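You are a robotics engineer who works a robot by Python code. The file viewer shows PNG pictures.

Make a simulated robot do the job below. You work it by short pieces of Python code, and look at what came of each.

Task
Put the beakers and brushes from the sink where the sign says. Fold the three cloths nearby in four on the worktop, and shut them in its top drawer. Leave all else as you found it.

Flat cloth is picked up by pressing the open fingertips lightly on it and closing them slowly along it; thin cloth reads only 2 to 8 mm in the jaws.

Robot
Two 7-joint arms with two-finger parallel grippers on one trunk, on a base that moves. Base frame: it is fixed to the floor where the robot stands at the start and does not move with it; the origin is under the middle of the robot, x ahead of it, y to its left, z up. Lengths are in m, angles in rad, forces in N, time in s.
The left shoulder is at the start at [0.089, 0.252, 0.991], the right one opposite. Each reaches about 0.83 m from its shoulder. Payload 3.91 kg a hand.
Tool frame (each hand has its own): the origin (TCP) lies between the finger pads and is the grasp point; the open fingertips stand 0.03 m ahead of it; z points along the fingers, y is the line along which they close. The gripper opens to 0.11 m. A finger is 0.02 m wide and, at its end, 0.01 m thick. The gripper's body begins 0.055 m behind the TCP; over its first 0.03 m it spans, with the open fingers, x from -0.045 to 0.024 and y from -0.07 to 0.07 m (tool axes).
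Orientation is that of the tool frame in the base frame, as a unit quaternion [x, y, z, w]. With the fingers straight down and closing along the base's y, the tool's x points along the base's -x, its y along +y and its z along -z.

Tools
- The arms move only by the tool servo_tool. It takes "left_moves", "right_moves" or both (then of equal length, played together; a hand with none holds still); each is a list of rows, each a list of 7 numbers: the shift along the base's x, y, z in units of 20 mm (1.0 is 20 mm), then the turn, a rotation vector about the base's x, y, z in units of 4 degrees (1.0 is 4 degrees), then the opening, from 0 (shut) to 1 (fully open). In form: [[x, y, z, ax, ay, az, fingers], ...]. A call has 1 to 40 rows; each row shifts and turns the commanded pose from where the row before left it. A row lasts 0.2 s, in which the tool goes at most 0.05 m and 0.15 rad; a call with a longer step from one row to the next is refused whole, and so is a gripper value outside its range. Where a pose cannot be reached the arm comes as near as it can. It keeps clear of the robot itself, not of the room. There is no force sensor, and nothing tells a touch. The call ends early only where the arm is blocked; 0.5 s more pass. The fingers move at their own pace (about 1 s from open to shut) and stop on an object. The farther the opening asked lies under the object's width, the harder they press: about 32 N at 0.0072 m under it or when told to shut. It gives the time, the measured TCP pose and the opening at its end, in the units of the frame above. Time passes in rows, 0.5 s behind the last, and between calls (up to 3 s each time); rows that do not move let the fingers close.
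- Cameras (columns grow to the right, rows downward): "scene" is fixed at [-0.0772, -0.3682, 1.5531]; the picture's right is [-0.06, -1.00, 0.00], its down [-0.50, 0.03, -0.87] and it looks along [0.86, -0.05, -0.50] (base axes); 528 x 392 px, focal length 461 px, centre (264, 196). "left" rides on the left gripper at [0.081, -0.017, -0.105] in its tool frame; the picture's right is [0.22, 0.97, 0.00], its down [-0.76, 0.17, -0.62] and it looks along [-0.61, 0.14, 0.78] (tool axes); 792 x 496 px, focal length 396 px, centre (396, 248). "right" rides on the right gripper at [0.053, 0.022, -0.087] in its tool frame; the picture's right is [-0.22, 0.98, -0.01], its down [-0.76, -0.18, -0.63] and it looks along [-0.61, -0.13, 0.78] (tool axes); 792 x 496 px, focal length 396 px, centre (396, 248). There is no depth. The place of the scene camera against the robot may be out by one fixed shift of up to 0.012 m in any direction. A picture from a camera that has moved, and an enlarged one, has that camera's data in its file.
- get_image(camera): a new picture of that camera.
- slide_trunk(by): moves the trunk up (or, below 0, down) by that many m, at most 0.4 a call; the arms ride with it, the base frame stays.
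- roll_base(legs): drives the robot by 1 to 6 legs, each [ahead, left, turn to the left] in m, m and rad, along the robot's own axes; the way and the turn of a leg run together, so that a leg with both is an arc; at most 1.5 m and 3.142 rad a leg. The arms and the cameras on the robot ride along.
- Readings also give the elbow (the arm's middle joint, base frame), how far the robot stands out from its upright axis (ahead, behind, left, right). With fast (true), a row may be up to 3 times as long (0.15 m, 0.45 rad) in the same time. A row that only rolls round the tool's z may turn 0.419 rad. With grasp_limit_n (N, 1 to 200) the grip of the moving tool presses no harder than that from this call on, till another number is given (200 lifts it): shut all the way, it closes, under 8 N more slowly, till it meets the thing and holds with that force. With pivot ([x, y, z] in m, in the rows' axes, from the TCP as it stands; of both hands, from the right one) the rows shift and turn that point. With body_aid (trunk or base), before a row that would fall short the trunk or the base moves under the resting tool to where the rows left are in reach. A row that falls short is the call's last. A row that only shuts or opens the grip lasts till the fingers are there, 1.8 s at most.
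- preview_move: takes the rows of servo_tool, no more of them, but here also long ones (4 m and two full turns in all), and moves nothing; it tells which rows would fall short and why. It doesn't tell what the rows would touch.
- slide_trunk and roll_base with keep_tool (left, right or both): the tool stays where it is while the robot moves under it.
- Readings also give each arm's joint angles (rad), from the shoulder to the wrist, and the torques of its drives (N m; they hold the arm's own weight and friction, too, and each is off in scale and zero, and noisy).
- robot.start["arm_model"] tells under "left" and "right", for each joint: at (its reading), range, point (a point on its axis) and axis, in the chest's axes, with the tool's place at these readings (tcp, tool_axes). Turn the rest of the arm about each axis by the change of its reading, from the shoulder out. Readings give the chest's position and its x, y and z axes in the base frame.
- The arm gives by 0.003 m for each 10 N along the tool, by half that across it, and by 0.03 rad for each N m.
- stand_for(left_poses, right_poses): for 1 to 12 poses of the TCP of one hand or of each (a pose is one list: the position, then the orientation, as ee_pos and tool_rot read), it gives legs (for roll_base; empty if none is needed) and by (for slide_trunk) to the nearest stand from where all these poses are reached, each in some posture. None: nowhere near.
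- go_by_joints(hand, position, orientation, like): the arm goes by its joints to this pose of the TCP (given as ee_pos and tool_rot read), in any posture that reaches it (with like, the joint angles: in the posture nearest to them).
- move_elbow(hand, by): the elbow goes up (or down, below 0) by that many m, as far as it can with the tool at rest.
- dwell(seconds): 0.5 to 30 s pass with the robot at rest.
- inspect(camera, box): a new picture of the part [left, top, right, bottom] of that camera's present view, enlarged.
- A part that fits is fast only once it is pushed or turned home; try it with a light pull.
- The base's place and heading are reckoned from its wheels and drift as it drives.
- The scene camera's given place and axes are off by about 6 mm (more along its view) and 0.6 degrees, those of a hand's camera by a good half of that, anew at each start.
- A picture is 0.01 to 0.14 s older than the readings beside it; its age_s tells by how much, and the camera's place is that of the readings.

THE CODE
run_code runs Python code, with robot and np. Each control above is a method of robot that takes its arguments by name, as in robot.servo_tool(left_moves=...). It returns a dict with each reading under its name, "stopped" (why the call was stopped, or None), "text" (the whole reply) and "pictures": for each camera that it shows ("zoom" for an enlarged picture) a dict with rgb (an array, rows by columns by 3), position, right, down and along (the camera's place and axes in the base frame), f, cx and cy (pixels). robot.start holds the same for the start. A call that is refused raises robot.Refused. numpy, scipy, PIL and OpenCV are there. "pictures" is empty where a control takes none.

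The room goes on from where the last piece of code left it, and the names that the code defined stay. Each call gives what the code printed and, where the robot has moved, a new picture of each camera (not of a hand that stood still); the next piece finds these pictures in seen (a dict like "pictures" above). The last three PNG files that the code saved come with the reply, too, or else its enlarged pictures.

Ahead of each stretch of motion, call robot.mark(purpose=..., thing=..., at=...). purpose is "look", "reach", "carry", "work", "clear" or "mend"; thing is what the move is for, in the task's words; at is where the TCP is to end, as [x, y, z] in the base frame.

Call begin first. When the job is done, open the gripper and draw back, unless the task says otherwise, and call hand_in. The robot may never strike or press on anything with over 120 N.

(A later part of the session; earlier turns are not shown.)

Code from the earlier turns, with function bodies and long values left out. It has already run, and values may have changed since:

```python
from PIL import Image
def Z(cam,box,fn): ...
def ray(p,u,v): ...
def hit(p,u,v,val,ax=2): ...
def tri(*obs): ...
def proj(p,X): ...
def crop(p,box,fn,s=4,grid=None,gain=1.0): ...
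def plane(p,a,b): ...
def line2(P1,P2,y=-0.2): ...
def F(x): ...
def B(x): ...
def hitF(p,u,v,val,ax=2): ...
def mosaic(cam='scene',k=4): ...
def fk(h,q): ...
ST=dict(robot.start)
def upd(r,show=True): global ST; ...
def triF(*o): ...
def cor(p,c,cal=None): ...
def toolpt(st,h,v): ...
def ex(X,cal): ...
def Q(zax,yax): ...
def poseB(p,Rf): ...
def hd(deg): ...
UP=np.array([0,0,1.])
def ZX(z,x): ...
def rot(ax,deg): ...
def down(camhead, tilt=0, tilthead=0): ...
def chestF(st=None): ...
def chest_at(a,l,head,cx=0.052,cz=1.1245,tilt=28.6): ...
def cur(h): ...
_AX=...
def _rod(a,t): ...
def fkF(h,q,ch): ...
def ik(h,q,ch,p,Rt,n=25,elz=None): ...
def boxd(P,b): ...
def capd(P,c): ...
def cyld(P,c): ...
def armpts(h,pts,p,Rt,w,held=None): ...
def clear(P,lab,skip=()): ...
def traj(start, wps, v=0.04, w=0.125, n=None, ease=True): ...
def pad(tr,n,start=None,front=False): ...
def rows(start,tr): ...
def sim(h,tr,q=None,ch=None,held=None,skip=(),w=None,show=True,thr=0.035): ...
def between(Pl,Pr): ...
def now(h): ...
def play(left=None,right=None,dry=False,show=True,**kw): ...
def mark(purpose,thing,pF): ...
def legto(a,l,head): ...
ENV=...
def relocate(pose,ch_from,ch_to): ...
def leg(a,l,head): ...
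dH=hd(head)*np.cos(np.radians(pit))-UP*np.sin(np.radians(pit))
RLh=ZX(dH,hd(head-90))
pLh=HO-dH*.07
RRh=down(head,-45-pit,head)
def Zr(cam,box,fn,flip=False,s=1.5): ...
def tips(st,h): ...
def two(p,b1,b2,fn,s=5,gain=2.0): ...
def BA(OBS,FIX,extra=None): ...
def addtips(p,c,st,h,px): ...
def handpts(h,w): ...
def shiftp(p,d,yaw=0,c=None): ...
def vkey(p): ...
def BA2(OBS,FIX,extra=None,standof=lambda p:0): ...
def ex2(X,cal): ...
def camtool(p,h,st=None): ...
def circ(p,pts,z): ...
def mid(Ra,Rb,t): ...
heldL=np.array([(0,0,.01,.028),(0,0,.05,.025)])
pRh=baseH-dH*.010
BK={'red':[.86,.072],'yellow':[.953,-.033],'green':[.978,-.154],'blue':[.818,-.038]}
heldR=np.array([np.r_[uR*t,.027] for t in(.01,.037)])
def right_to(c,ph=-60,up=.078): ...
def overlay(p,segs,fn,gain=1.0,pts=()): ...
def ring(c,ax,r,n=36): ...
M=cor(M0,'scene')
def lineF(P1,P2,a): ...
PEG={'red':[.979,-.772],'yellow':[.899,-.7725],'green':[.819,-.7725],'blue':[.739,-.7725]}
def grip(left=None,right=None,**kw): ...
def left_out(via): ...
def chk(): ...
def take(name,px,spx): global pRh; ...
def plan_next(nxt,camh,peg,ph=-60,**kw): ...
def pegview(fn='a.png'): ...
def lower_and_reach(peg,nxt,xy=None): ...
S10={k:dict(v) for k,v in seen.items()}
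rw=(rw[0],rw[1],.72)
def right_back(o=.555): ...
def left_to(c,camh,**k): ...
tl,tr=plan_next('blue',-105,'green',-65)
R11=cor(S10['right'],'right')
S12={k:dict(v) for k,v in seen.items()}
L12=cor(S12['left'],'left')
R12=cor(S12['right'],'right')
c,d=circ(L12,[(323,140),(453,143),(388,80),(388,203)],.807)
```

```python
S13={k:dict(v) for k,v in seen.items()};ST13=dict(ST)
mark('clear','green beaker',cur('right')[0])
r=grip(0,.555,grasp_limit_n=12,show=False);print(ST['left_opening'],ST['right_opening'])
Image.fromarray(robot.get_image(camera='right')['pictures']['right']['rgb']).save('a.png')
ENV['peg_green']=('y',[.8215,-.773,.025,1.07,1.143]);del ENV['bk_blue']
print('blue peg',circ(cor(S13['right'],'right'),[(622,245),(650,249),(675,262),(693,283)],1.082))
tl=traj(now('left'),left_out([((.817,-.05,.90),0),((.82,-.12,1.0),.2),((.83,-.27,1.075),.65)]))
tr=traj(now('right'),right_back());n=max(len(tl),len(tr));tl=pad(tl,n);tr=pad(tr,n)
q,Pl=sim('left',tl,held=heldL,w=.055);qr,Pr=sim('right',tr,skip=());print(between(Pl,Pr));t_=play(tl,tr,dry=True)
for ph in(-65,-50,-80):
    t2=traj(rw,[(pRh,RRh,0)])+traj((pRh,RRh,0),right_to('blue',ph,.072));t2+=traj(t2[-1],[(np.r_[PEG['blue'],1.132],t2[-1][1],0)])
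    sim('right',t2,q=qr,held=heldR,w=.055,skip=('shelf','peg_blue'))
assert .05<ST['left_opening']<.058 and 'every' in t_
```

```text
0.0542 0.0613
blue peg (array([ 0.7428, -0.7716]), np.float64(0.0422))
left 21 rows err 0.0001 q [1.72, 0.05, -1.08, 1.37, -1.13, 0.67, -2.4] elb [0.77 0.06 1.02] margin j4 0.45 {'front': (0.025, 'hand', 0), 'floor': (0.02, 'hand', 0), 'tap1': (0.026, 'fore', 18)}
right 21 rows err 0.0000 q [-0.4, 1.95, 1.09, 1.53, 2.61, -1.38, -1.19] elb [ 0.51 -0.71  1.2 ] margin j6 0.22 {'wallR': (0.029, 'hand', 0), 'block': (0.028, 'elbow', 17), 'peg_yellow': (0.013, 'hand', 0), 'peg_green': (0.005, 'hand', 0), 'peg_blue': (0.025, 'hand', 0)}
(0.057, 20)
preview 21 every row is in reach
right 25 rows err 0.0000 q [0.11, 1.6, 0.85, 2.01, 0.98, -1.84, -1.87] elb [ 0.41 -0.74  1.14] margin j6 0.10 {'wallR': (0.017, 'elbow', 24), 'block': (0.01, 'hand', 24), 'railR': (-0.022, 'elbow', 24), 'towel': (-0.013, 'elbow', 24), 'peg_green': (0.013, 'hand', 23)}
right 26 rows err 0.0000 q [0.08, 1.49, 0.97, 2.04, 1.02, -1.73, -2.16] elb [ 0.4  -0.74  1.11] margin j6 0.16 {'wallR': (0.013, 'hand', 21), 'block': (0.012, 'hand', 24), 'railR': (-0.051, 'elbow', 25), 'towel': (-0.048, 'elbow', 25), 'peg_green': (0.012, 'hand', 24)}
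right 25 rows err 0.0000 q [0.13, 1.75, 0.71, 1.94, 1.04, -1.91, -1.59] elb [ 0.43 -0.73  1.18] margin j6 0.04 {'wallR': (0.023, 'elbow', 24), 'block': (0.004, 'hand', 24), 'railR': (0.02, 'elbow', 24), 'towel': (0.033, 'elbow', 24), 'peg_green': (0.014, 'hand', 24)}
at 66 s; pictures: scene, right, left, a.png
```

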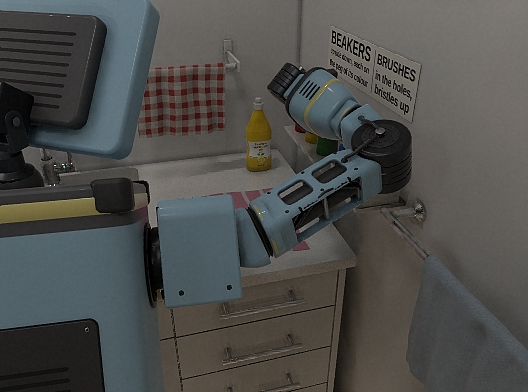

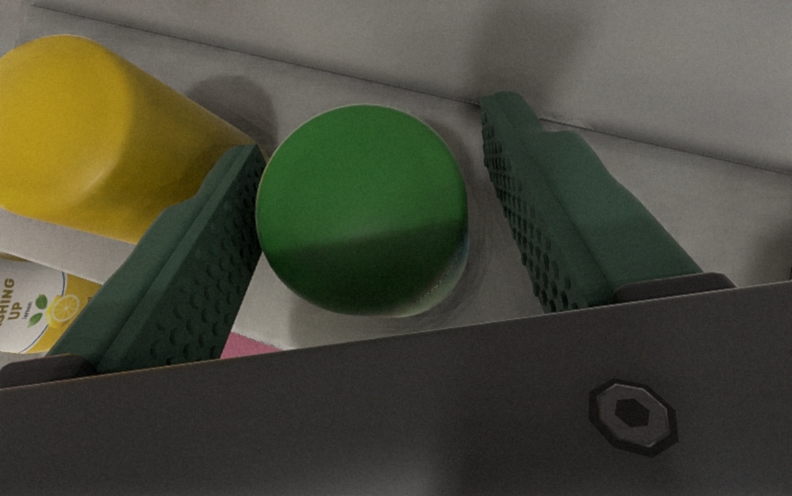

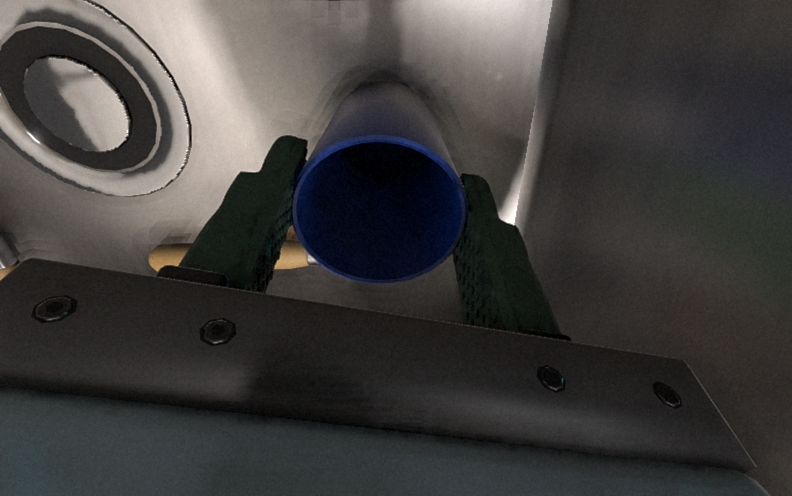

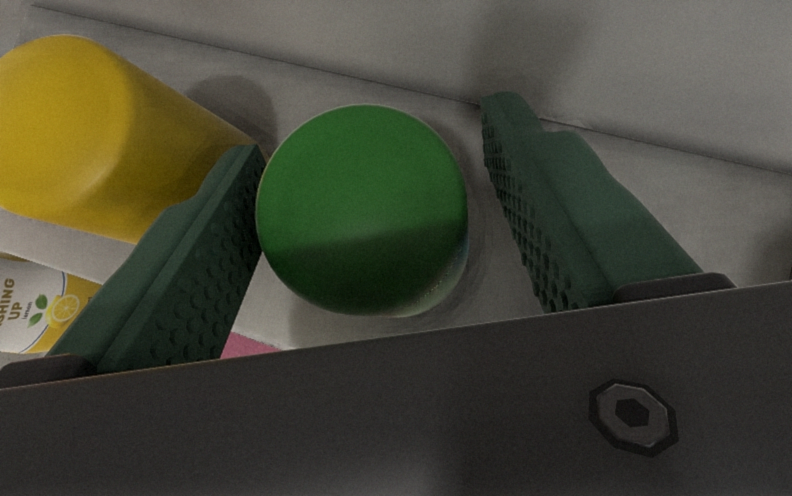

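```python
PEG['blue']=[.742,-.772]
mark('carry','blue beaker',pLh);r=play(tl,tr)
zs=chk()
```

```text
t 70.2 stopped None
left F [ 0.862  -0.3912  1.0961] z [-0.17 -0.98 -0.09] y [ 0.01  0.09 -1.  ] open 0.0541 q [1.71, 0.05, -1.06, 1.37, -1.15, 0.69, -2.39] elb [0.77 0.06 1.01]
right F [ 0.8367 -0.5335  1.1331] z [ 0.14  0.75 -0.64] y [-0.98  0.18  0.  ] open 0.0794 q [-0.4, 1.95, 1.09, 1.54, 2.6, -1.38, -1.18] elb [ 0.51 -0.71  1.2 ]
base F [ 0.3676 -0.1482] -5.1 chest [ 0.4162 -0.1522  1.1262] tilt 28.5 out [0.58, 0.3, 0.32, 0.62] [-0.38, 0.134]
 miss left [-0.1  0.1 -0. ] 0.15
 miss right [-0.4 -0.  -0.1] 0.32
at 70 s; pictures: scene, right, left, c.png
```

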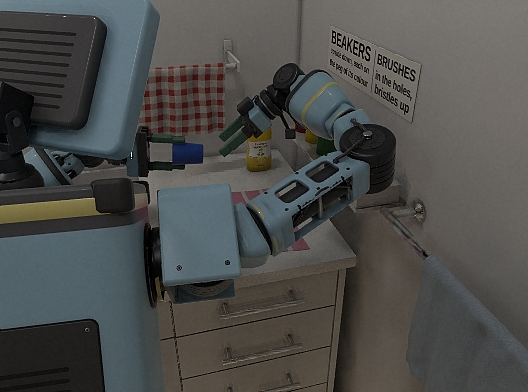

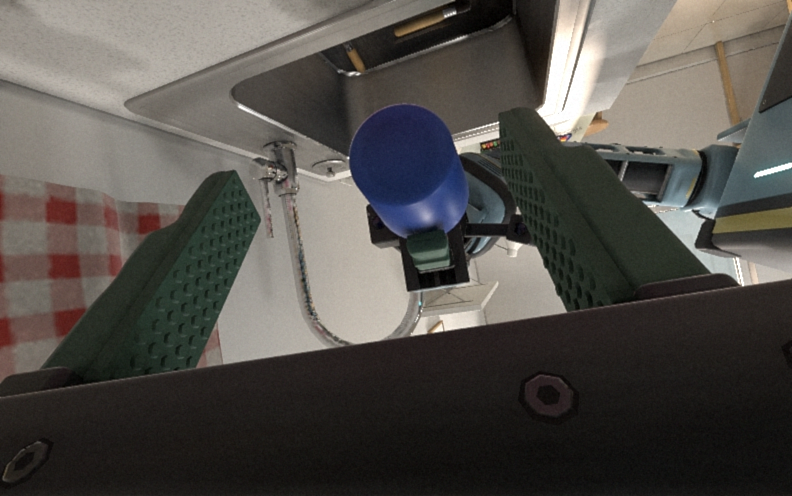

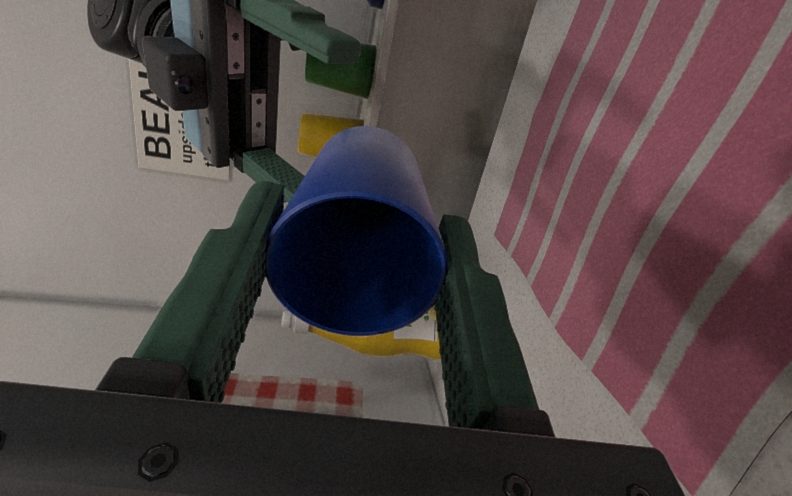

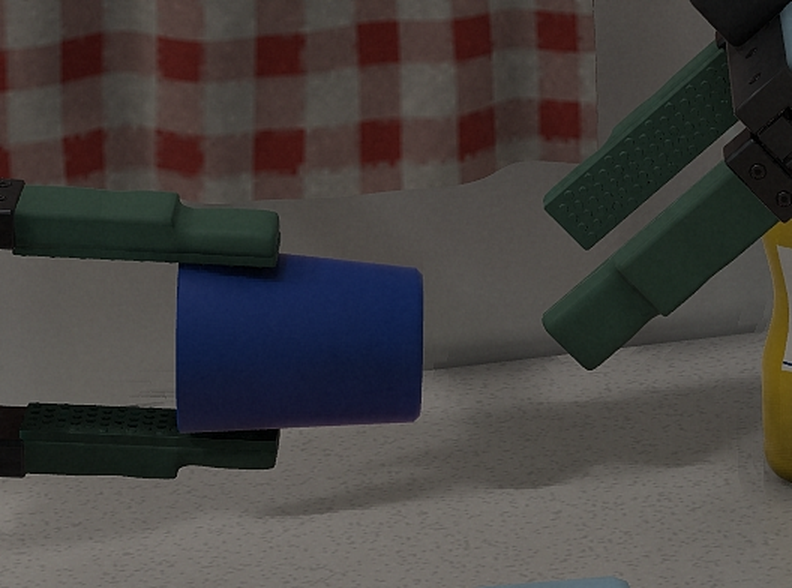

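```python
take('blue',(402,156),(419,345))
ch2=chest_at(.368,-.02,10,cz=1.126)
park=relocate((np.array([.76,.25,1.07]),down(-150,30,0),.74),ch2,chestF())
sL=(now('left')[0],now('left')[1],.74)
tl=[sL]*3+traj(sL,[(np.array([.825,-.25,1.09]),mid(RLh,park[1],.35),.74),park])
Rp=down(-70,45,-70);hold=(np.array([.752,-.73,1.215]),Rp,0)
tr=[now('right')]+traj(now('right'),[(pRh+dH*.045+UP*.004,RRh,0),(np.array([.80,-.61,1.185]),mid(RRh,Rp,.55),0),hold])
n=max(len(tl),len(tr));tl=pad(tl,n);tr=pad(tr,n)
ql,Pl=sim('left',tl);qr,Pr=sim('right',tr,held=heldR,w=.049);print(between(Pl[3:],Pr[3:]));play(tl,tr,dry=True)
c0=chestF()
for t in np.linspace(0,1,8)[1:]:
    ch=chest_at(.368,-.148+t*.128,-5+15*t,cz=1.126);qr,e,pts=ik('right',qr,ch,hold[0],hold[1])
print(qr.round(2),pts[3])
pb=np.r_[PEG['blue'],1.132]
t2=traj(hold,[(pb+UP*.07,Rp,0),(pb,Rp,0)]);qb,_=sim('right',t2,q=qr,ch=ch2,held=heldR,w=.055,skip=('shelf','peg_blue'))
# brush grasps: handle end, unit axis toward bristles, side lean (deg) toward 'side'
BR={'L':([.945,.0215],[-1,0],0,[0,-1]),'BL':([1.042,.106],[-.16,-.987],8,[-1,0]),'BR':([1.055,-.077],[-.04,-1],15,[-1,0]),'R':([.894,-.2146],[1,.024],15,[0,1])}
def bgrasp(e,ax,psi,side,phi=10,s=.058,dl=.004,zc=.746):
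    ax=np.r_[ax,0.];ax/=np.linalg.norm(ax);sd=np.cross(UP,ax);sd*=np.sign(sd[:2]@side)
    back=UP*np.cos(np.radians(psi))+sd*np.sin(np.radians(psi));back=back*np.cos(np.radians(phi))+ax*np.sin(np.radians(phi))
    Rg=ZX(-back,ax);c=np.r_[e,zc]+ax*s;return c-Rg[:,2]*(.03-dl),Rg
for nme,b in BR.items():
    g,Rg=bgrasp(*b);print(nme)
    q,_=sim('right',traj((pb+[0,.05,.06],Rp,.3),[(np.array([.82,-.3,1.08]),mid(Rp,Rg,.6),.3),(np.array([.86,min(g[1],-.05)*.5+g[1]*.5,.87]),Rg,.3),(g-Rg[:,2]*.04,Rg,.3),(g,Rg,.3)]),q=qb,ch=ch2,skip=('floor','peg'))
    Rh=down(-90,80,-90);ph_=np.array([.63,-.722,1.17])
    q,_=sim('right',traj((g,Rg,.15),[(g-Rg[:,2]*.04,Rg,.15),(np.array([.85,min(g[1],-.05)*.5+g[1]*.5,.88]),Rg,.15),(np.array([.78,-.35,1.1]),mid(Rg,Rh,.45),.15),(ph_+[0,.06,.03],Rh,.15),(ph_,Rh,.15)]),q=q,ch=ch2,skip=('floor',))
```

```text
base [ 0.8404 -0.465   1.0975] [0.0016, 0.0016]
right 7 rows err 0.0000 q [-0.45, 2.01, 1.07, 1.73, 2.58, -1.13, -1.11] elb [ 0.53 -0.71  1.2 ] margin j5 0.26 {'block': (0.024, 'elbow', 4)}
t 73.6 stopped None
left F [ 0.8609 -0.3914  1.0965] z [-0.18 -0.98 -0.09] y [ 0.01  0.09 -1.  ] open 0.0541 q [1.71, 0.05, -1.06, 1.37, -1.15, 0.69, -2.39] elb [0.77 0.06 1.01]
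right F [ 0.8418 -0.4568  1.0984] z [ 0.13  0.75 -0.64] y [-0.98  0.18  0.  ] open 0.0483 q [-0.44, 2.0, 1.07, 1.73, 2.58, -1.13, -1.1] elb [ 0.53 -0.71  1.2 ]
base F [ 0.3676 -0.1482] -5.1 chest [ 0.4162 -0.1523  1.1262] tilt 28.5 out [0.58, 0.3, 0.32, 0.62] [-0.38, 0.134]
 miss right [-0.2 -0.6  0.1] 0.22
left 18 rows err 0.0000 q [2.48, 0.98, -1.57, 2.37, -1.66, 1.47, -1.38] elb [0.67 0.34 1.2 ] margin j4 0.14 {'tap1': (0.027, 'fore', 3)}
right 18 rows err 0.0000 q [0.16, 1.89, 0.86, 1.89, 1.2, -1.93, -1.72] elb [ 0.45 -0.72  1.23] margin j6 0.08 {'block': (0.022, 'elbow', 1), 'railR': (0.031, 'elbow', 2), 'peg_blue': (0.034, 'hand', 17)}
(0.072, 0)
preview 18 every row is in reach
[ 1.61  1.98 -0.59  1.67  1.09 -1.72 -2.16] [ 0.44198994 -0.57954713  1.19119301]
right 5 rows err 0.0000 q [1.75, 2.07, -0.98, 1.69, 1.09, -1.45, -2.11] elb [ 0.41 -0.58  1.18] margin j6 0.33 {'wallR': (0.021, 'hand', 1), 'block': (0.011, 'hand', 4), 'peg_green': (0.011, 'hand', 4)}
L
right 25 rows err 0.0890 q [-1.14, 2.56, 1.25, 1.85, 1.18, -1.1, 1.62] elb [ 0.8  -0.36  1.09] margin j2 0.01 {}
right 27 rows err 0.0823 q [1.47, 2.47, -1.11, 2.26, 0.57, -1.55, -1.33] elb [ 0.33 -0.51  1.27] margin j2 0.01 {}
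BL
right 28 rows err 0.1320 q [-1.14, 2.56, 1.28, 1.48, 1.37, -0.85, -0.17] elb [ 0.8  -0.36  1.09] margin j2 0.01 {'backtop': (0.017, 'hand', 27)}
right 29 rows err 0.1223 q [1.44, 2.48, -1.11, 2.26, 0.58, -1.54, -1.31] elb [ 0.33 -0.51  1.27] margin j2 0.01 {'backtop': (0.02, 'hand', 0)}
BR
right 26 rows err 0.0014 q [-1.14, 2.56, 1.14, 1.29, 1.52, -0.82, -0.6] elb [ 0.79 -0.36  1.09] margin j2 0.01 {'backtop': (0.009, 'hand', 25), 'righttop': (0.021, 'fore', 25)}
right 27 rows err 0.0065 q [1.45, 2.48, -1.11, 2.26, 0.58, -1.54, -1.31] elb [ 0.33 -0.51  1.27] margin j4 0.01 {'backtop': (0.013, 'hand', 0), 'righttop': (0.026, 'hand', 1)}
R
right 23 rows err 0.0037 q [-1.14, 2.56, 1.17, 1.33, 1.6, -1.43, -2.21] elb [ 0.79 -0.36  1.08] margin j2 0.01 {'righttop': (0.009, 'hand', 15)}
right 26 rows err 0.0209 q [1.49, 2.47, -1.11, 2.26, 0.57, -1.56, -1.34] elb [ 0.33 -0.52  1.26] margin j2 0.01 {'righttop': (0.014, 'hand', 6)}
at 74 s; pictures: scene, right
```

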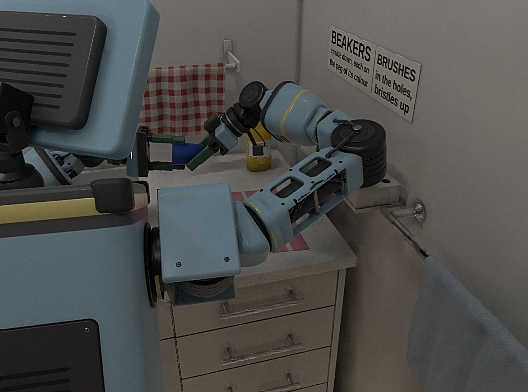

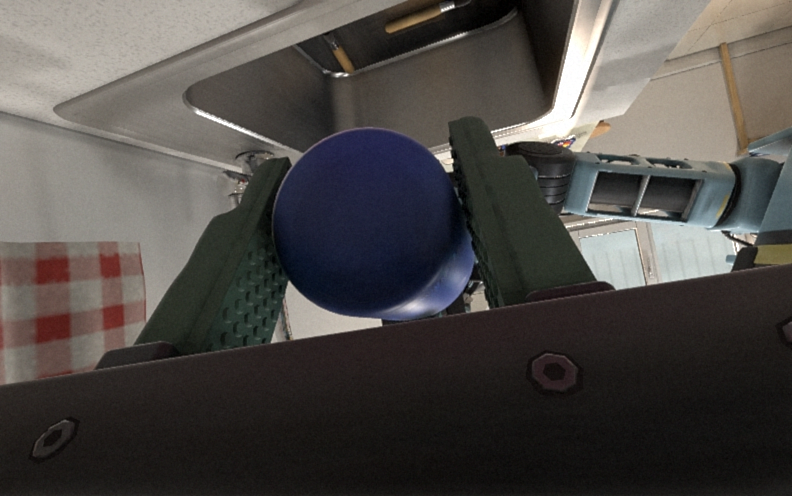

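```python
import time,itertools
def simq(h,tr,q,ch,held=None,skip=(),w=None):
    q=np.array(q);worst=(9,);err=0;qs=[];els=[]
    for i,(p,Rt,o) in enumerate(tr):
        q,e,pts=ik(h,q,ch,p,Rt,n=12);qs.append(q);err=max(err,e);els.append(pts[3])
        P,lab=armpts(h,pts,p,Rt,.03,held);P=P[-8:];lab=lab[-8:]
        for n,(d,lb) in clear(P,lab,skip).items():
            if d<worst[0]:worst=(round(float(d),3),n,lb,i)
    qs=np.array(qs);rg=_AX[h][3];mg=np.minimum(qs-rg[:,0],rg[:,1]-qs).min(0)
    return q,round(err,3),(int(mg.argmin()+1),round(float(mg.min()),2)),worst,np.array(els),qs
def b_out(g,Rg,Rh,ph_,via=(.78,-.35,1.1)):
    return [(g-Rg[:,2]*.04,Rg,.15),(np.array([.85,min(g[1],-.1)*.5+g[1]*.5,.87]),Rg,.15),(np.array(via),mid(Rg,Rh,.45),.15),(ph_-Rh[:,2]*.06+UP*.03,Rh,.15),(ph_,Rh,.15)]
t0=time.time()
for h,stands,q0 in(('right',[(.38,.0,5),(.38,.08,0),(.38,.16,0)],[2.0,.5,-1.8,1.2,1.6,-1.3,-1.]),('left',[(.37,-.30,-25),(.37,-.24,-25),(.36,-.22,-38)],[2.0,.5,-1.8,1.2,-1.6,1.3,-1.])):
  for stn in stands:
    ch=chest_at(*stn,cz=1.126);print('==',h,stn)
    for nme in('BL','R'):
        g,Rg=bgrasp(*BR[nme]);qq=np.array(q0)
        if nme=='R': qq[6]=-2.5 if h=='right' else 1.0
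        q,e,pts=ik(h,qq,ch,g,Rg,n=80,elz=1.09)
        Rh=down(-90,80,-90);ph_=np.array([.63,-.722,1.15])
        o=simq(h,traj((g,Rg,.15),b_out(g,Rg,Rh,ph_),v=.06,w=.2),q,ch)
        print(nme,q.round(2),round(e,3),'->',o[0].round(2),o[1:4],o[4][-1].round(2))
print(time.time()-t0)
```

```text
== right (0.38, 0.0, 5)
BL [ 2.04 -0.05 -2.23  0.84  1.99 -0.86 -0.53] 0.0 -> [ 1.35  2.38 -1.08  2.23  0.54 -1.51 -1.24] (np.float64(0.155), (1, 0.01), (-0.012, 'tap1', 'fore', 1)) [ 0.34 -0.51  1.27]
R [ 2.03  0.48 -2.04  1.28  1.64 -1.4  -2.26] 0.0 -> [ 2.92  2.18 -1.76  2.23 -0.03 -1.8  -2.25] (np.float64(0.318), (1, 0.01), (0.056, 'righttop', 'fore', 0)) [ 0.39 -0.54  0.99]
== right (0.38, 0.08, 0)
BL [ 2.04  0.04 -2.17  0.91  1.93 -0.87 -0.62] 0.0 -> [ 1.27  2.2  -1.    1.94  0.5  -1.36 -1.34] (np.float64(0.094), (1, 0.01), (-0.005, 'tap1', 'fore', 1)) [ 0.34 -0.46  1.25]
R [ 2.03  0.49 -2.06  1.19  1.64 -1.39 -2.44] 0.0 -> [ 1.41  2.15 -1.05  1.94  0.45 -1.41 -1.42] (np.float64(0.073), (1, 0.01), (0.061, 'righttop', 'fore', 0)) [ 0.33 -0.47  1.23]
== right (0.38, 0.16, 0)
BL [ 2.03  0.26 -2.08  1.07  1.8  -0.88 -0.66] 0.0 -> [ 1.63  2.01 -1.15  1.63  0.37 -1.24 -1.63] (np.float64(0.053), (1, 0.01), (0.003, 'tap1', 'fore', 1)) [ 0.35 -0.41  1.18]
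R [ 2.03  0.62 -2.06  1.17  1.6  -1.37 -2.58] 0.0 -> [ 1.43  2.05 -1.08  1.63  0.42 -1.2  -1.53] (np.float64(0.035), (6, 0.01), (0.067, 'righttop', 'fore', 0)) [ 0.35 -0.4   1.21]
== left (0.37, -0.3, -25)
BL [ 1.86  1.38 -1.81  1.55 -1.85  1.09 -0.99] 0.0 -> [ 2.12 -0.08 -1.41  1.79 -2.67  0.8   1.2 ] (np.float64(0.004), (4, 0.01), (0.002, 'tap1', 'elbow', 13)) [ 0.81 -0.29  1.14]
R [ 1.99  1.04 -1.97  1.64 -1.32  0.99  0.89] 0.0 -> [ 2.37 -0.07 -1.61  1.79 -2.74  0.69  1.55] (np.float64(0.0), (4, 0.05), (0.002, 'tap1', 'fore', 1)) [ 0.8  -0.28  1.21]
== left (0.37, -0.24, -25)
BL [ 1.93  1.28 -1.88  1.6  -1.88  1.13 -0.83] 0.0 -> [ 2.14 -0.23 -1.43  1.51 -2.63  0.69  1.14] (np.float64(0.0), (4, 0.03), (0.004, 'tap1', 'elbow', 13)) [ 0.78 -0.27  1.14]
R [ 2.01  0.89 -1.98  1.59 -1.3   0.96  0.99] 0.0 -> [ 2.39 -0.22 -1.66  1.51 -2.7   0.56  1.54] (np.float64(0.0), (5, 0.16), (-0.004, 'tap1', 'fore', 1)) [ 0.77 -0.26  1.21]
== left (0.36, -0.22, -38)
BL [ 2.55  1.62 -2.52  1.72 -1.92  1.12 -0.82] 0.0 -> [ 2.39  0.01 -1.69  1.65 -2.73  0.69  1.58] (np.float64(0.023), (4, 0.01), (0.051, 'tap1', 'fore', 6)) [ 0.8  -0.28  1.22]
R [ 1.95  1.22 -1.93  1.74 -1.39  0.95  1.06] 0.0 -> [ 2.33  0.01 -1.64  1.65 -2.71  0.71  1.49] (np.float64(0.0), (4, 0.04), (-0.007, 'tap1', 'elbow', 10)) [ 0.81 -0.28  1.2 ]
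0.4547135829925537
at 74 s; pictures: none, as the robot has not moved
```

```python
def b_in(g,Rg,Rh,ph_,side_l):
    return [(ph_-Rh[:,2]*.07+UP*.01,Rh,.3),(np.array([.76,-.40,1.07]),mid(Rh,Rg,.55),.3),(np.array([.83,side_l,.90]),mid(Rh,Rg,.97),.3),(np.array([min(g[0],.88),side_l*.5+g[1]*.5,.815]),Rg,.3),(g-Rg[:,2]*.025,Rg,.3),(g,Rg,.3)]
def b_out(g,Rg,Rh,ph_,side_l):
    return [(g-Rg[:,2]*.025,Rg,.15),(np.array([min(g[0],.88),side_l*.5+g[1]*.5,.815]),Rg,.15),(np.array([.83,side_l,.90]),mid(Rh,Rg,.97),.15),(np.array([.76,-.40,1.07]),mid(Rh,Rg,.55),.15),(ph_-Rh[:,2]*.06+UP*.04,Rh,.15),(ph_,Rh,.15)]
for stn in[(.33,-.28,-25),(.31,-.25,-33),(.30,-.30,-30),(.33,-.33,-15),(.29,-.22,-40)]:
  for hh in(-90,-110):
    ch=chest_at(*stn,cz=1.126);print('==',stn,hh)
    g,Rg=bgrasp(*BR['L']);q,e,pts=ik('left',[2.0,.9,-1.8,1.6,-1.6,1.3,-1.6],ch,g,Rg,n=80,elz=1.07)
    Rh=down(hh,80,hh);ph_=np.array([.63,-.722,1.15]);first=True
    for nme in('L','BL','BR','R'):
        g,Rg=bgrasp(*BR[nme]);sl=-.14
        if not first:
            o=simq('left',traj((ph_,Rh,.3),b_in(g,Rg,Rh,ph_,sl),v=.05,w=.15),q,ch);q=o[0];print(nme,'in ',q.round(2),float(o[1]),o[2:4],o[4][-1].round(2))
        first=False
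        o=simq('left',traj((g,Rg,.15),b_out(g,Rg,Rh,ph_,sl),v=.05,w=.15),q,ch);q=o[0];print(nme,'out',q.round(2),float(o[1]),o[2:4],o[4][-1].round(2))
```

```text
1), (0.028, 'tap1', 'elbow', 14)) [ 0.77 -0.28  1.08]
BR in  [ 2.3   0.73 -2.56  1.6   1.11 -0.82 -2.99] 0.065 ((3, 0.01), (0.01, 'tap1', 'fore', 20)) [ 0.82 -0.    1.15]
BR out [ 2.31 -0.05 -1.6   1.66  0.47 -0.58 -1.73] 0.065 ((3, 0.01), (0.01, 'tap1', 'fore', 0)) [ 0.77 -0.26  1.19]
R in  [ 2.    0.92 -1.98  1.44  1.93 -1.01 -2.35] 0.0 ((4, 0.16), (0.023, 'tap1', 'fore', 19)) [0.81 0.05 1.09]
R out [ 2.33 -0.06 -1.62  1.66  0.45 -0.56 -1.69] 0.0 ((4, 0.16), (0.023, 'tap1', 'fore', 0)) [ 0.77 -0.26  1.2 ]
== (0.33, -0.28, -25) -110
L out [ 2.41 -0.03 -1.76  1.5  -0.49  0.02 -0.73] 0.0 ((3, 0.08), (0.045, 'lefttop', 'fore', 0)) [ 0.77 -0.25  1.22]
BL in  [ 2.32  1.14 -2.47  1.38 -1.58  0.89 -1.01] 0.0 ((1, 0.04), (0.058, 'lefttop', 'fore', 22)) [0.77 0.12 1.13]
BL out [ 2.38 -0.02 -1.72  1.5  -1.26  0.05  0.01] 0.0 ((3, 0.04), (0.062, 'tap1', 'fore', 1)) [ 0.77 -0.25  1.21]
BR in  [ 2.24  0.76 -2.42  1.39 -1.66  0.9  -0.43] 0.0 ((1, 0.04), (-0.006, 'tap1', 'fore', 20)) [0.82 0.   1.14]
BR out [ 2.38 -0.02 -1.72  1.5  -1.27  0.05  0.01] 0.0 ((3, 0.05), (-0.009, 'tap1', 'fore', 0)) [ 0.77 -0.25  1.21]
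R in  [ 2.22  0.83 -2.35  1.44 -0.95  0.85  0.68] 0.003 ((1, 0.02), (0.001, 'tap1', 'fore', 21)) [0.82 0.03 1.13]
R out [ 2.45 -0.04 -1.8   1.5  -2.01 -0.04  0.83] 0.0 ((3, 0.04), (-0.003, 'tap1', 'fore', 0)) [ 0.76 -0.25  1.23]
== (0.31, -0.25, -33) -90
L out [ 2.25  0.06 -1.56  1.65 -2.65  0.61  1.3 ] 0.0 ((1, 0.04), (0.037, 'lefttop', 'fore', 0)) [ 0.78 -0.26  1.18]
BL in  [ 2.4   1.3  -2.53  1.42 -1.63  0.92 -0.98] 0.0 ((3, 0.03), (0.056, 'lefttop', 'fore', 22)) [0.77 0.13 1.13]
BL out [ 2.32  0.06 -1.64  1.65 -2.68  0.58  1.42] 0.0 ((3, 0.03), (0.067, 'tap1', 'fore', 1)) [ 0.77 -0.26  1.2 ]
BR in  [ 2.26  0.9  -2.44  1.41 -1.69  0.91 -0.4 ] 0.0 ((3, 0.04), (-0.006, 'tap1', 'fore', 20)) [0.83 0.01 1.14]
BR out [ 2.33  0.06 -1.65  1.65 -2.69  0.57  1.44] 0.0 ((3, 0.03), (-0.01, 'tap1', 'fore', 0)) [ 0.77 -0.26  1.2 ]
R in  [ 2.06  1.04 -2.08  1.46 -1.16  0.96  0.8 ] 0.0 ((4, 0.15), (0.019, 'tap1', 'fore', 19)) [0.81 0.05 1.1 ]
R out [ 2.36  0.06 -1.68  1.65 -2.71  0.56  1.5 ] 0.0 ((4, 0.15), (0.016, 'tap1', 'fore', 0)) [ 0.77 -0.26  1.21]
== (0.31, -0.25, -33) -110
L out [ 2.42  0.08 -1.81  1.5  -0.58  0.01 -0.62] 0.0 ((3, 0.15), (0.037, 'lefttop', 'fore', 0)) [ 0.77 -0.25  1.22]
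BL in  [ 2.4   1.3  -2.53  1.42 -1.63  0.92 -0.98] 0.0 ((3, 0.03), (0.056, 'lefttop', 'fore', 22)) [0.77 0.13 1.13]
BL out [ 2.4   0.09 -1.79  1.5  -1.29  0.02  0.06] 0.0 ((3, 0.03), (0.059, 'tap1', 'elbow', 16)) [ 0.77 -0.25  1.22]
BR in  [ 2.26  0.9  -2.44  1.41 -1.69  0.91 -0.4 ] 0.0 ((3, 0.04), (-0.006, 'tap1', 'fore', 20)) [0.83 0.01 1.14]
BR out [ 2.4   0.09 -1.78  1.5  -1.34  0.03  0.11] 0.0 ((3, 0.04), (-0.01, 'tap1', 'fore', 0)) [ 0.77 -0.25  1.22]
R in  [ 2.25  0.96 -2.39  1.46  2.17 -0.84 -2.43] 0.0 ((1, 0.01), (0.0, 'tap1', 'fore', 21)) [0.82 0.03 1.13]
R out [ 2.43  0.08 -1.83  1.5   1.1   0.02 -2.29] 0.0 ((1, 0.03), (-0.004, 'tap1', 'fore', 0)) [ 0.77 -0.25  1.23]
== (0.3, -0.3, -30) -90
L out [ 2.24  0.14 -1.55  1.79 -2.65  0.63  1.31] 0.0 ((1, 0.05), (0.04, 'front', 'fore', 0)) [ 0.78 -0.27  1.17]
BL in  [ 2.35  1.24 -2.53  1.26 -1.49  0.87 -1.16] 0.0 ((3, 0.03), (0.063, 'lefttop', 'fore', 22)) [0.75 0.09 1.13]
BL out [ 2.32  0.14 -1.62  1.79 -2.69  0.59  1.43] 0.0 ((3, 0.03), (0.064, 'tap1', 'fore', 1)) [ 0.78 -0.26  1.2 ]
BR in  [ 2.23  0.91 -2.41  1.34 -1.66  0.89 -0.53] 0.0 ((1, 0.03), (0.005, 'tap1', 'fore', 20)) [ 0.8  -0.01  1.13]
BR out [ 2.33  0.14 -1.63  1.79 -2.7   0.59  1.44] 0.0 ((3, 0.04), (0.002, 'tap1', 'fore', 0)) [ 0.77 -0.26  1.2 ]
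R in  [ 2.1   1.03 -2.15  1.39 -1.08  0.98  0.65] 0.0 ((4, 0.16), (0.02, 'tap1', 'fore', 19)) [0.79 0.02 1.11]
R out [ 2.38  0.14 -1.68  1.79 -2.73  0.57  1.54] 0.0 ((5, 0.13), (0.017, 'tap1', 'fore', 0)) [ 0.77 -0.26  1.21]
== (0.3, -0.3, -30) -110
L out [ 2.43  0.17 -1.8   1.64 -0.46 -0.   -0.77] 0.0 ((3, 0.15), (0.04, 'front', 'fore', 0)) [ 0.77 -0.25  1.23]
BL in  [ 2.35  1.24 -2.53  1.26 -1.49  0.87 -1.16] 0.0 ((3, 0.03), (0.063, 'lefttop', 'fore', 22)) [0.75 0.09 1.13]
BL out [ 2.43  0.17 -1.8   1.64 -1.1  -0.   -0.13] 0.0 ((3, 0.03), (0.064, 'tap1', 'fore', 1)) [ 0.77 -0.25  1.23]
BR in  [ 2.24  0.91 -2.41  1.34 -1.65  0.89 -0.53] 0.0 ((1, 0.03), (0.005, 'tap1', 'fore', 21)) [ 0.8  -0.01  1.13]
BR out [ 2.43  0.17 -1.8   1.64 -1.15 -0.   -0.08] 0.0 ((3, 0.03), (0.001, 'tap1', 'fore', 0)) [ 0.77 -0.25  1.23]
R in  [ 2.23  0.97 -2.37  1.39 -0.93  0.89  0.58] 0.0 ((1, 0.04), (0.008, 'tap1', 'fore', 21)) [0.8  0.01 1.13]
R out [ 2.43  0.17 -1.8   1.63 -1.44 -0.    0.22] 0.0 ((1, 0.03), (0.004, 'tap1', 'fore', 0)) [ 0.77 -0.25  1.23]
== (0.33, -0.33, -15) -90
L out [ 1.8  -0.22 -1.15  1.71 -2.5   0.83  0.61] 0.0 ((2, 0.18), (0.046, 'lefttop', 'fore', 0)) [ 0.74 -0.28  1.04]
BL in  [ 1.67  1.01 -1.43  1.14 -1.9   1.22 -1.26] 0.0 ((2, 0.23), (0.04, 'lefttop', 'fore', 22)) [0.71 0.1  1.04]
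BL out [ 1.83 -0.21 -1.18  1.71 -2.5   0.8   0.66] 0.0 ((2, 0.19), (0.054, 'lefttop', 'fore', 0)) [ 0.74 -0.28  1.05]
BR in  [ 1.74  0.71 -1.51  1.2  -2.07  1.27 -0.73] 0.0 ((4, 0.18), (0.046, 'front', 'elbow', 21)) [0.76 0.02 1.03]
BR out [ 1.87 -0.19 -1.21  1.71 -2.5   0.78  0.7 ] 0.0 ((4, 0.18), (0.056, 'front', 'elbow', 0)) [ 0.74 -0.28  1.06]
R in  [ 1.46  0.69 -1.02  1.25 -1.73  1.51  0.69] 0.0 ((4, 0.25), (-0.013, 'front', 'elbow', 21)) [0.74 0.02 0.97]
R out [ 1.85 -0.2  -1.2   1.71 -2.5   0.79  0.68] 0.0 ((2, 0.2), (-0.003, 'front', 'elbow', 0)) [ 0.74 -0.28  1.06]
== (0.33, -0.33, -15) -110
L out [ 1.84 -0.18 -1.13  1.53 -1.75  0.63 -0.09] 0.0 ((2, 0.22), (0.047, 'lefttop', 'fore', 0)) [ 0.75 -0.27  1.05]
BL in  [ 1.72  1.01 -1.52  1.14 -1.86  1.19 -1.25] 0.0 ((2, 0.28), (0.042, 'lefttop', 'fore', 22)) [0.72 0.1  1.05]
BL out [ 1.85 -0.18 -1.14  1.53 -1.74  0.62 -0.09] 0.0 ((2, 0.22), (0.057, 'lefttop', 'fore', 0)) [ 0.75 -0.27  1.06]
BR in  [ 1.76  0.71 -1.56  1.2  -2.04  1.25 -0.72] 0.0 ((4, 0.2), (0.052, 'front', 'elbow', 22)) [0.76 0.01 1.03]
BR out [ 1.86 -0.17 -1.15  1.53 -1.73  0.61 -0.08] 0.0 ((4, 0.2), (0.055, 'tap1', 'fore', 0)) [ 0.75 -0.27  1.06]
R in  [ 1.6   0.74 -1.29  1.25 -1.57  1.38  0.7 ] 0.0 ((2, 0.29), (0.019, 'front', 'elbow', 22)) [0.75 0.03 1.  ]
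R out [ 1.86 -0.17 -1.15  1.53 -1.73  0.61 -0.08] 0.0 ((2, 0.23), (0.03, 'front', 'elbow', 0)) [ 0.75 -0.27  1.06]
== (0.29, -0.22, -40) -90
L out [ 2.27  0.17 -1.61  1.62 -2.65  0.59  1.34] 0.0 ((4, 0.17), (0.037, 'lefttop', 'fore', 0)) [ 0.77 -0.26  1.18]
BL in  [ 2.46  1.45 -2.54  1.42 -1.68  0.98 -0.98] 0.0 ((3, 0.03), (0.053, 'lefttop', 'fore', 22)) [0.76 0.14 1.12]
BL out [ 2.32  0.17 -1.66  1.62 -2.67  0.57  1.41] 0.0 ((3, 0.06), (0.065, 'lefttop', 'fore', 0)) [ 0.77 -0.26  1.2 ]
BR in  [ 2.27  1.02 -2.44  1.41 -1.7   0.93 -0.4 ] 0.0 ((1, 0.04), (-0.004, 'tap1', 'fore', 20)) [0.83 0.01 1.13]
BR out [ 2.33  0.17 -1.68  1.62 -2.68  0.57  1.43] 0.0 ((3, 0.04), (-0.007, 'tap1', 'fore', 0)) [ 0.77 -0.26  1.2 ]
R in  [ 2.11  1.14 -2.15  1.46 -1.13  0.94  0.79] 0.0 ((4, 0.15), (0.017, 'tap1', 'fore', 20)) [0.82 0.05 1.11]
R out [ 2.37  0.16 -1.72  1.62 -2.7   0.55  1.5 ] 0.0 ((4, 0.15), (0.014, 'tap1', 'fore', 0)) [ 0.77 -0.26  1.21]
== (0.29, -0.22, -40) -110
L out [ 2.41  0.19 -1.84  1.47 -0.77  0.02 -0.44] 0.0 ((4, 0.18), (0.037, 'lefttop', 'fore', 0)) [ 0.77 -0.25  1.22]
BL in  [ 2.46  1.45 -2.53  1.42 -1.68  0.98 -0.98] 0.0 ((3, 0.03), (0.053, 'lefttop', 'fore', 22)) [0.76 0.14 1.12]
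BL out [ 2.37  0.2  -1.79  1.47 -1.3   0.06  0.05] 0.0 ((3, 0.06), (0.056, 'tap1', 'elbow', 16)) [ 0.77 -0.25  1.21]
BR in  [ 2.28  1.01 -2.45  1.41 -1.69  0.93 -0.4 ] 0.0 ((1, 0.03), (-0.004, 'tap1', 'fore', 21)) [0.83 0.01 1.13]
BR out [ 2.37  0.2  -1.78  1.47 -1.34  0.06  0.08] 0.0 ((3, 0.03), (-0.008, 'tap1', 'fore', 0)) [ 0.77 -0.25  1.21]
R in  [ 2.27  1.08 -2.41  1.46  2.16 -0.85 -2.42] 0.0 ((1, 0.03), (0.002, 'tap1', 'fore', 21)) [0.82 0.03 1.13]
R out [ 2.46  0.17 -1.91  1.47  1.23  0.05 -2.39] 0.0 ((1, 0.03), (-0.002, 'tap1', 'fore', 0)) [ 0.76 -0.25  1.23]
at 74 s; pictures: none, as the robot has not moved
```

```python
STAND3=(.33,-.325,-17);ch3=chest_at(*STAND3,cz=1.126)
look3=(np.array([.80,-.10,1.04]),down(180,12,0),.74)
park=relocate(look3,ch3,chestF());print(park[0])
sL=(now('left')[0],now('left')[1],.74)
tl=[sL]*3+traj(sL,[(np.array([.825,-.25,1.085]),mid(RLh,park[1],.4),.74),(np.array([.79,-.02,1.06]),mid(RLh,park[1],.9),.74),park])
Rp=down(-70,45,-70);hold=(np.array([.752,-.735,1.215]),Rp,0)
tr=[now('right')]+traj(now('right'),[(pRh+dH*.045+UP*.006,RRh,0),(np.array([.80,-.61,1.19]),mid(RRh,Rp,.55),0),hold])
n=max(len(tl),len(tr));tl=pad(tl,n);tr=pad(tr,n)
ql,Pl=sim('left',tl);qr,Pr=sim('right',tr,held=heldR,w=.049);print(between(Pl[3:],Pr[3:]));t_=play(tl,tr,dry=True)
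q=qr
for t in np.linspace(0,1,8)[1:]:
    ch=chest_at(.368-.01*t,-.148+t*.125,-5,cz=1.126);q,e,pts=ik('right',q,ch,hold[0],hold[1])
print(q.round(2),pts[3],e)
pb=np.r_[PEG['blue'],1.132]
qb,_=sim('right',traj(hold,[(pb+UP*.07,Rp,0),(pb,Rp,0)]),q=q,ch=ch,held=heldR,w=.055,skip=('shelf','peg_blue'))
```

```text
[0.77720289 0.17038303 1.04079713]
left 21 rows err 0.0000 q [2.49, 1.38, -1.62, 2.32, -1.46, 1.71, -1.9] elb [0.57 0.41 1.15] margin j4 0.18 {'tap1': (0.021, 'fore', 4)}
right 21 rows err 0.0000 q [0.16, 1.88, 0.86, 1.88, 1.19, -1.92, -1.74] elb [ 0.44 -0.72  1.23] margin j6 0.08 {'block': (0.022, 'elbow', 1), 'railR': (0.032, 'elbow', 2), 'peg_blue': (0.032, 'hand', 17)}
(0.067, 0)
preview 21 every row is in reach
[ 0.16  1.82  0.81  1.53  1.06 -1.71 -2.08] [ 0.43198886 -0.60052887  1.20751232] 3.7567343755325743e-06
right 5 rows err 0.0000 q [0.13, 1.64, 0.76, 1.59, 0.93, -1.6, -2.09] elb [ 0.41 -0.61  1.15] margin j6 0.32 {'wallR': (0.021, 'hand', 1), 'block': (0.011, 'hand', 4), 'peg_green': (0.011, 'hand', 4)}
at 74 s; pictures: scene
```

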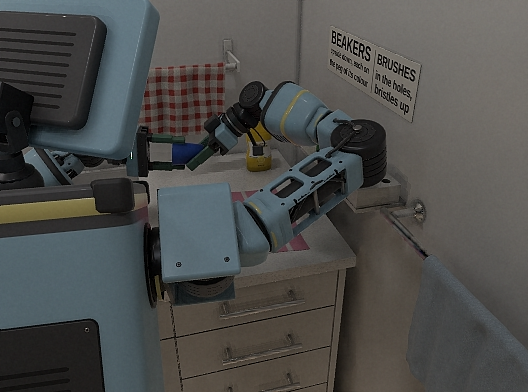

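```python
mark('carry','blue beaker',pb);r=play(tl,tr)
if not r['stopped']:
    lg=leg(.358,-.025,-5);print(lg)
    r=upd(robot.roll_base(legs=[lg],keep_tool='right'))
    seen['right']=robot.get_image(camera='right')['pictures']['right'];pegview()
```

```text
t 78.7 stopped None
left F [0.7782 0.1704 1.0406] z [ 0.21  0.04 -0.98] y [-0.21  0.98 -0.  ] open 0.0811 q [2.48, 1.38, -1.61, 2.32, -1.46, 1.71, -1.9] elb [0.57 0.41 1.15]
right F [ 0.7522 -0.7341  1.2148] z [ 0.24 -0.66 -0.71] y [-0.94 -0.34  0.01] open 0.0482 q [0.39, 1.99, 0.55, 1.87, 1.3, -1.8, -1.7] elb [ 0.43 -0.71  1.26]
base F [ 0.3676 -0.1483] -5.1 chest [ 0.4163 -0.1522  1.1259] tilt 28.6 out [0.48, 0.3, 0.64, 0.63] [-0.38, 0.134]
 miss left [ 1.   0.  -0.2] 0.15
 miss right [ 0.2  0.9 -0.2] 0.4
[-0.02036997940442034, 0.12200448033707975, 0.0016637061435917366]
t 81.9 stopped None
left F [0.7668 0.2949 1.0409] z [ 0.21  0.04 -0.98] y [-0.21  0.98 -0.  ] open 0.0811 q [2.48, 1.38, -1.61, 2.32, -1.46, 1.71, -1.9] elb [0.56 0.53 1.15]
right F [ 0.7507 -0.7336  1.2139] z [ 0.24 -0.67 -0.71] y [-0.94 -0.34  0.  ] open 0.0482 q [0.38, 1.92, 0.47, 1.53, 1.18, -1.6, -2.02] elb [ 0.42 -0.59  1.24]
base F [ 0.3515 -0.0266] -5.0 chest [ 0.4053 -0.0282  1.1256] tilt 28.6 out [0.5, 0.3, 0.64, 0.71] [-0.38, 0.134]
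at 82 s; pictures: scene, right, left, a.png
```

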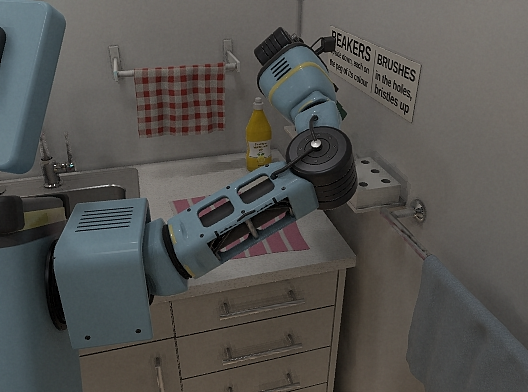

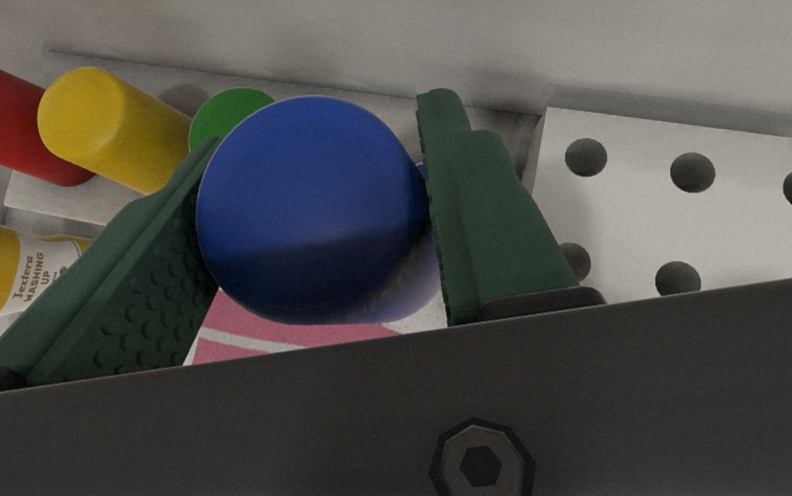

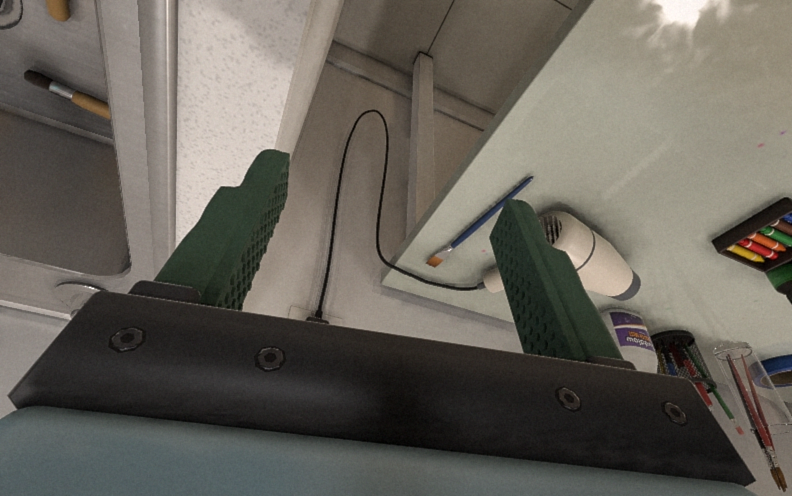

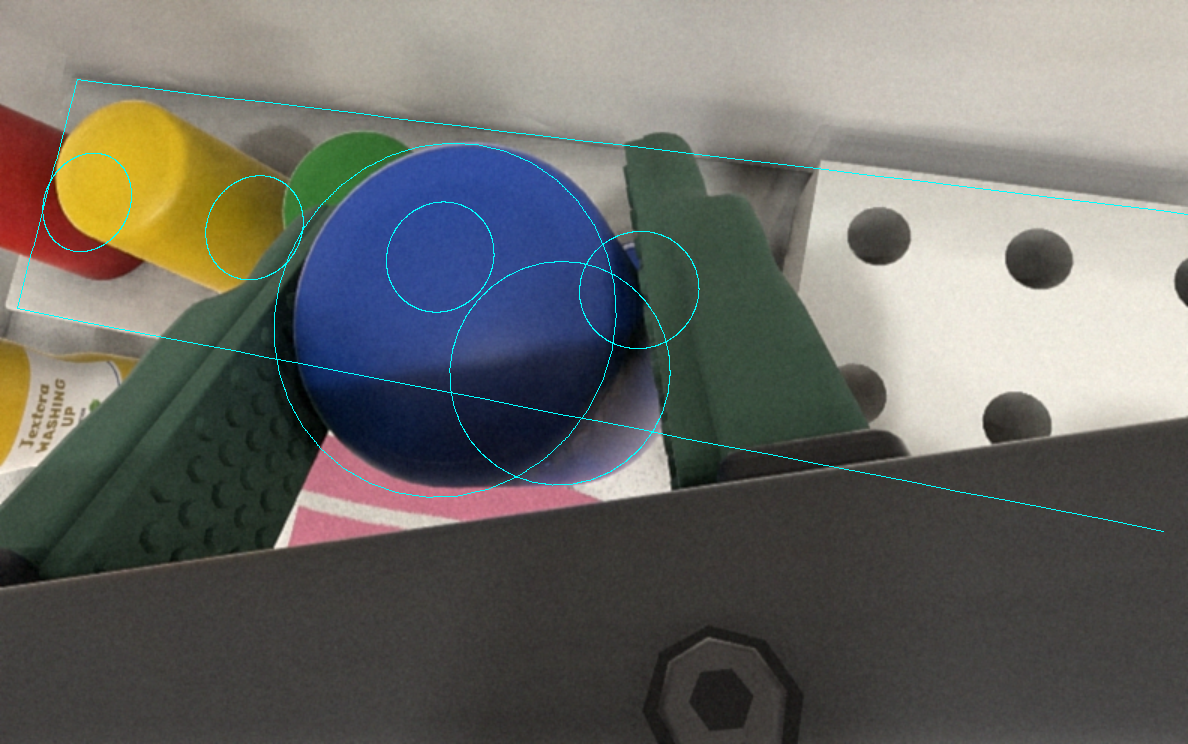

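```python
S14={k:dict(v) for k,v in seen.items()};R14=cor(S14['right'],'right')
HS={'Bf':(1461,648),'Bm':(1500,685),'Bn':(1543,724),'Ff':(1376,659),'Fm':(1413,697),'Fn':(1453,737)}
for z in(1.105,1.11):
    print(z,'cam',{n:hitF(R14,*p,z)[:2].tolist() for n,p in dict(c=(547,107),Bf=(586,157),Bm=(693,172),Ff=(570,263),Fm=(678,281)).items()})
    print(z,'scene',hitF(M,1480,628,z)[:2],{n:hitF(M,*p,z)[:2].tolist() for n,p in HS.items()})
print('hole dia',np.linalg.norm(hitF(R14,670,170,1.108)-hitF(R14,716,174,1.108)))
print('peg sliver',hitF(R14,420,163,1.082),'green top',circ(R14,[(189,145),(205,103),(243,87),(273,101)],1.142),'yellow top',circ(R14,[(38,120),(85,67),(125,105),(75,153)],1.142))
print('blue tip scene',[hitF(M,1368,578,z) for z in(1.122,1.125)],'green tip',hitF(M,1314,528,1.125))
zh=robot.inspect(camera='right',box=[540,100,792,320])['pictures']['zoom'];Image.fromarray(np.clip(zh['rgb']*1.3,0,255).astype(np.uint8)).save('a.png')
```

```text
1.105 cam {'c': [0.6906, -0.8168], 'Bf': [0.6698, -0.7954], 'Bm': [0.6246, -0.7951], 'Ff': [0.6693, -0.7458], 'Fm': [0.6243, -0.7462]}
1.105 scene [ 0.6994 -0.8252] {'Bf': [0.6786, -0.8032], 'Bm': [0.6315, -0.8028], 'Bn': [0.5855, -0.8034], 'Ff': [0.6787, -0.7522], 'Fm': [0.6314, -0.7523], 'Fn': [0.5853, -0.753]}
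1.11 cam {'c': [0.6914, -0.8144], 'Bf': [0.6711, -0.7935], 'Bm': [0.6271, -0.7933], 'Ff': [0.6706, -0.7452], 'Fm': [0.6268, -0.7457]}
1.11 scene [ 0.6898 -0.8198] {'Bf': [0.6693, -0.798], 'Bm': [0.6227, -0.7977], 'Bn': [0.5772, -0.7983], 'Ff': [0.6694, -0.7477], 'Fm': [0.6226, -0.7478], 'Fn': [0.577, -0.7484]}
hole dia 0.018327302038216083
peg sliver [ 0.7482 -0.7881  1.082 ] green top (array([ 0.8192, -0.7702]), np.float64(0.0433)) yellow top (array([ 0.8972, -0.7718]), np.float64(0.0428))
blue tip scene [array([ 0.7463, -0.7757,  1.122 ]), array([ 0.74  , -0.7727,  1.125 ])] green tip [ 0.8189 -0.7718  1.125 ]
at 82 s; pictures: a.png
```

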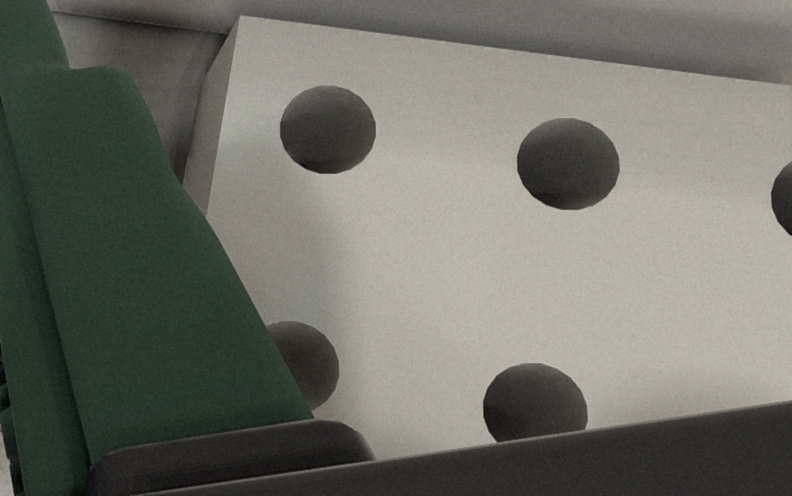

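```python
pb=np.array([.741,-.7698,1.131])
tr=traj(now('right'),[(pb+UP*.072+[.001,.004,0],Rp,0),(pb+UP*.045,Rp,0),(pb,Rp,0)],v=.02)
qb,_=sim('right',tr,held=heldR,w=.049,skip=('shelf','peg_blue'))
mark('carry','blue beaker',pb);r=play(None,tr)
```

```text
right 7 rows err 0.0000 q [0.44, 1.7, 0.37, 1.6, 0.99, -1.55, -2.04] elb [ 0.4  -0.61  1.17] margin j6 0.42 {'wallR': (0.024, 'hand', 3), 'block': (0.011, 'hand', 6), 'peg_green': (0.015, 'hand', 4)}
t 83.6 stopped None
left F [0.7666 0.2956 1.0407] z [ 0.21  0.04 -0.98] y [-0.21  0.98 -0.  ] open 0.0811 q [2.48, 1.38, -1.61, 2.32, -1.46, 1.71, -1.9] elb [0.56 0.53 1.15]
right F [ 0.7412 -0.7692  1.132 ] z [ 0.24 -0.67 -0.7 ] y [-0.94 -0.34  0.  ] open 0.0482 q [0.45, 1.71, 0.35, 1.6, 1.0, -1.54, -2.04] elb [ 0.4  -0.61  1.17]
base F [ 0.3516 -0.0264] -5.0 chest [ 0.4051 -0.0274  1.1254] tilt 28.6 out [0.49, 0.3, 0.64, 0.75] [-0.38, 0.134]
 miss right [0.2 0.6 1. ] 0.28
at 84 s; pictures: scene, right
```

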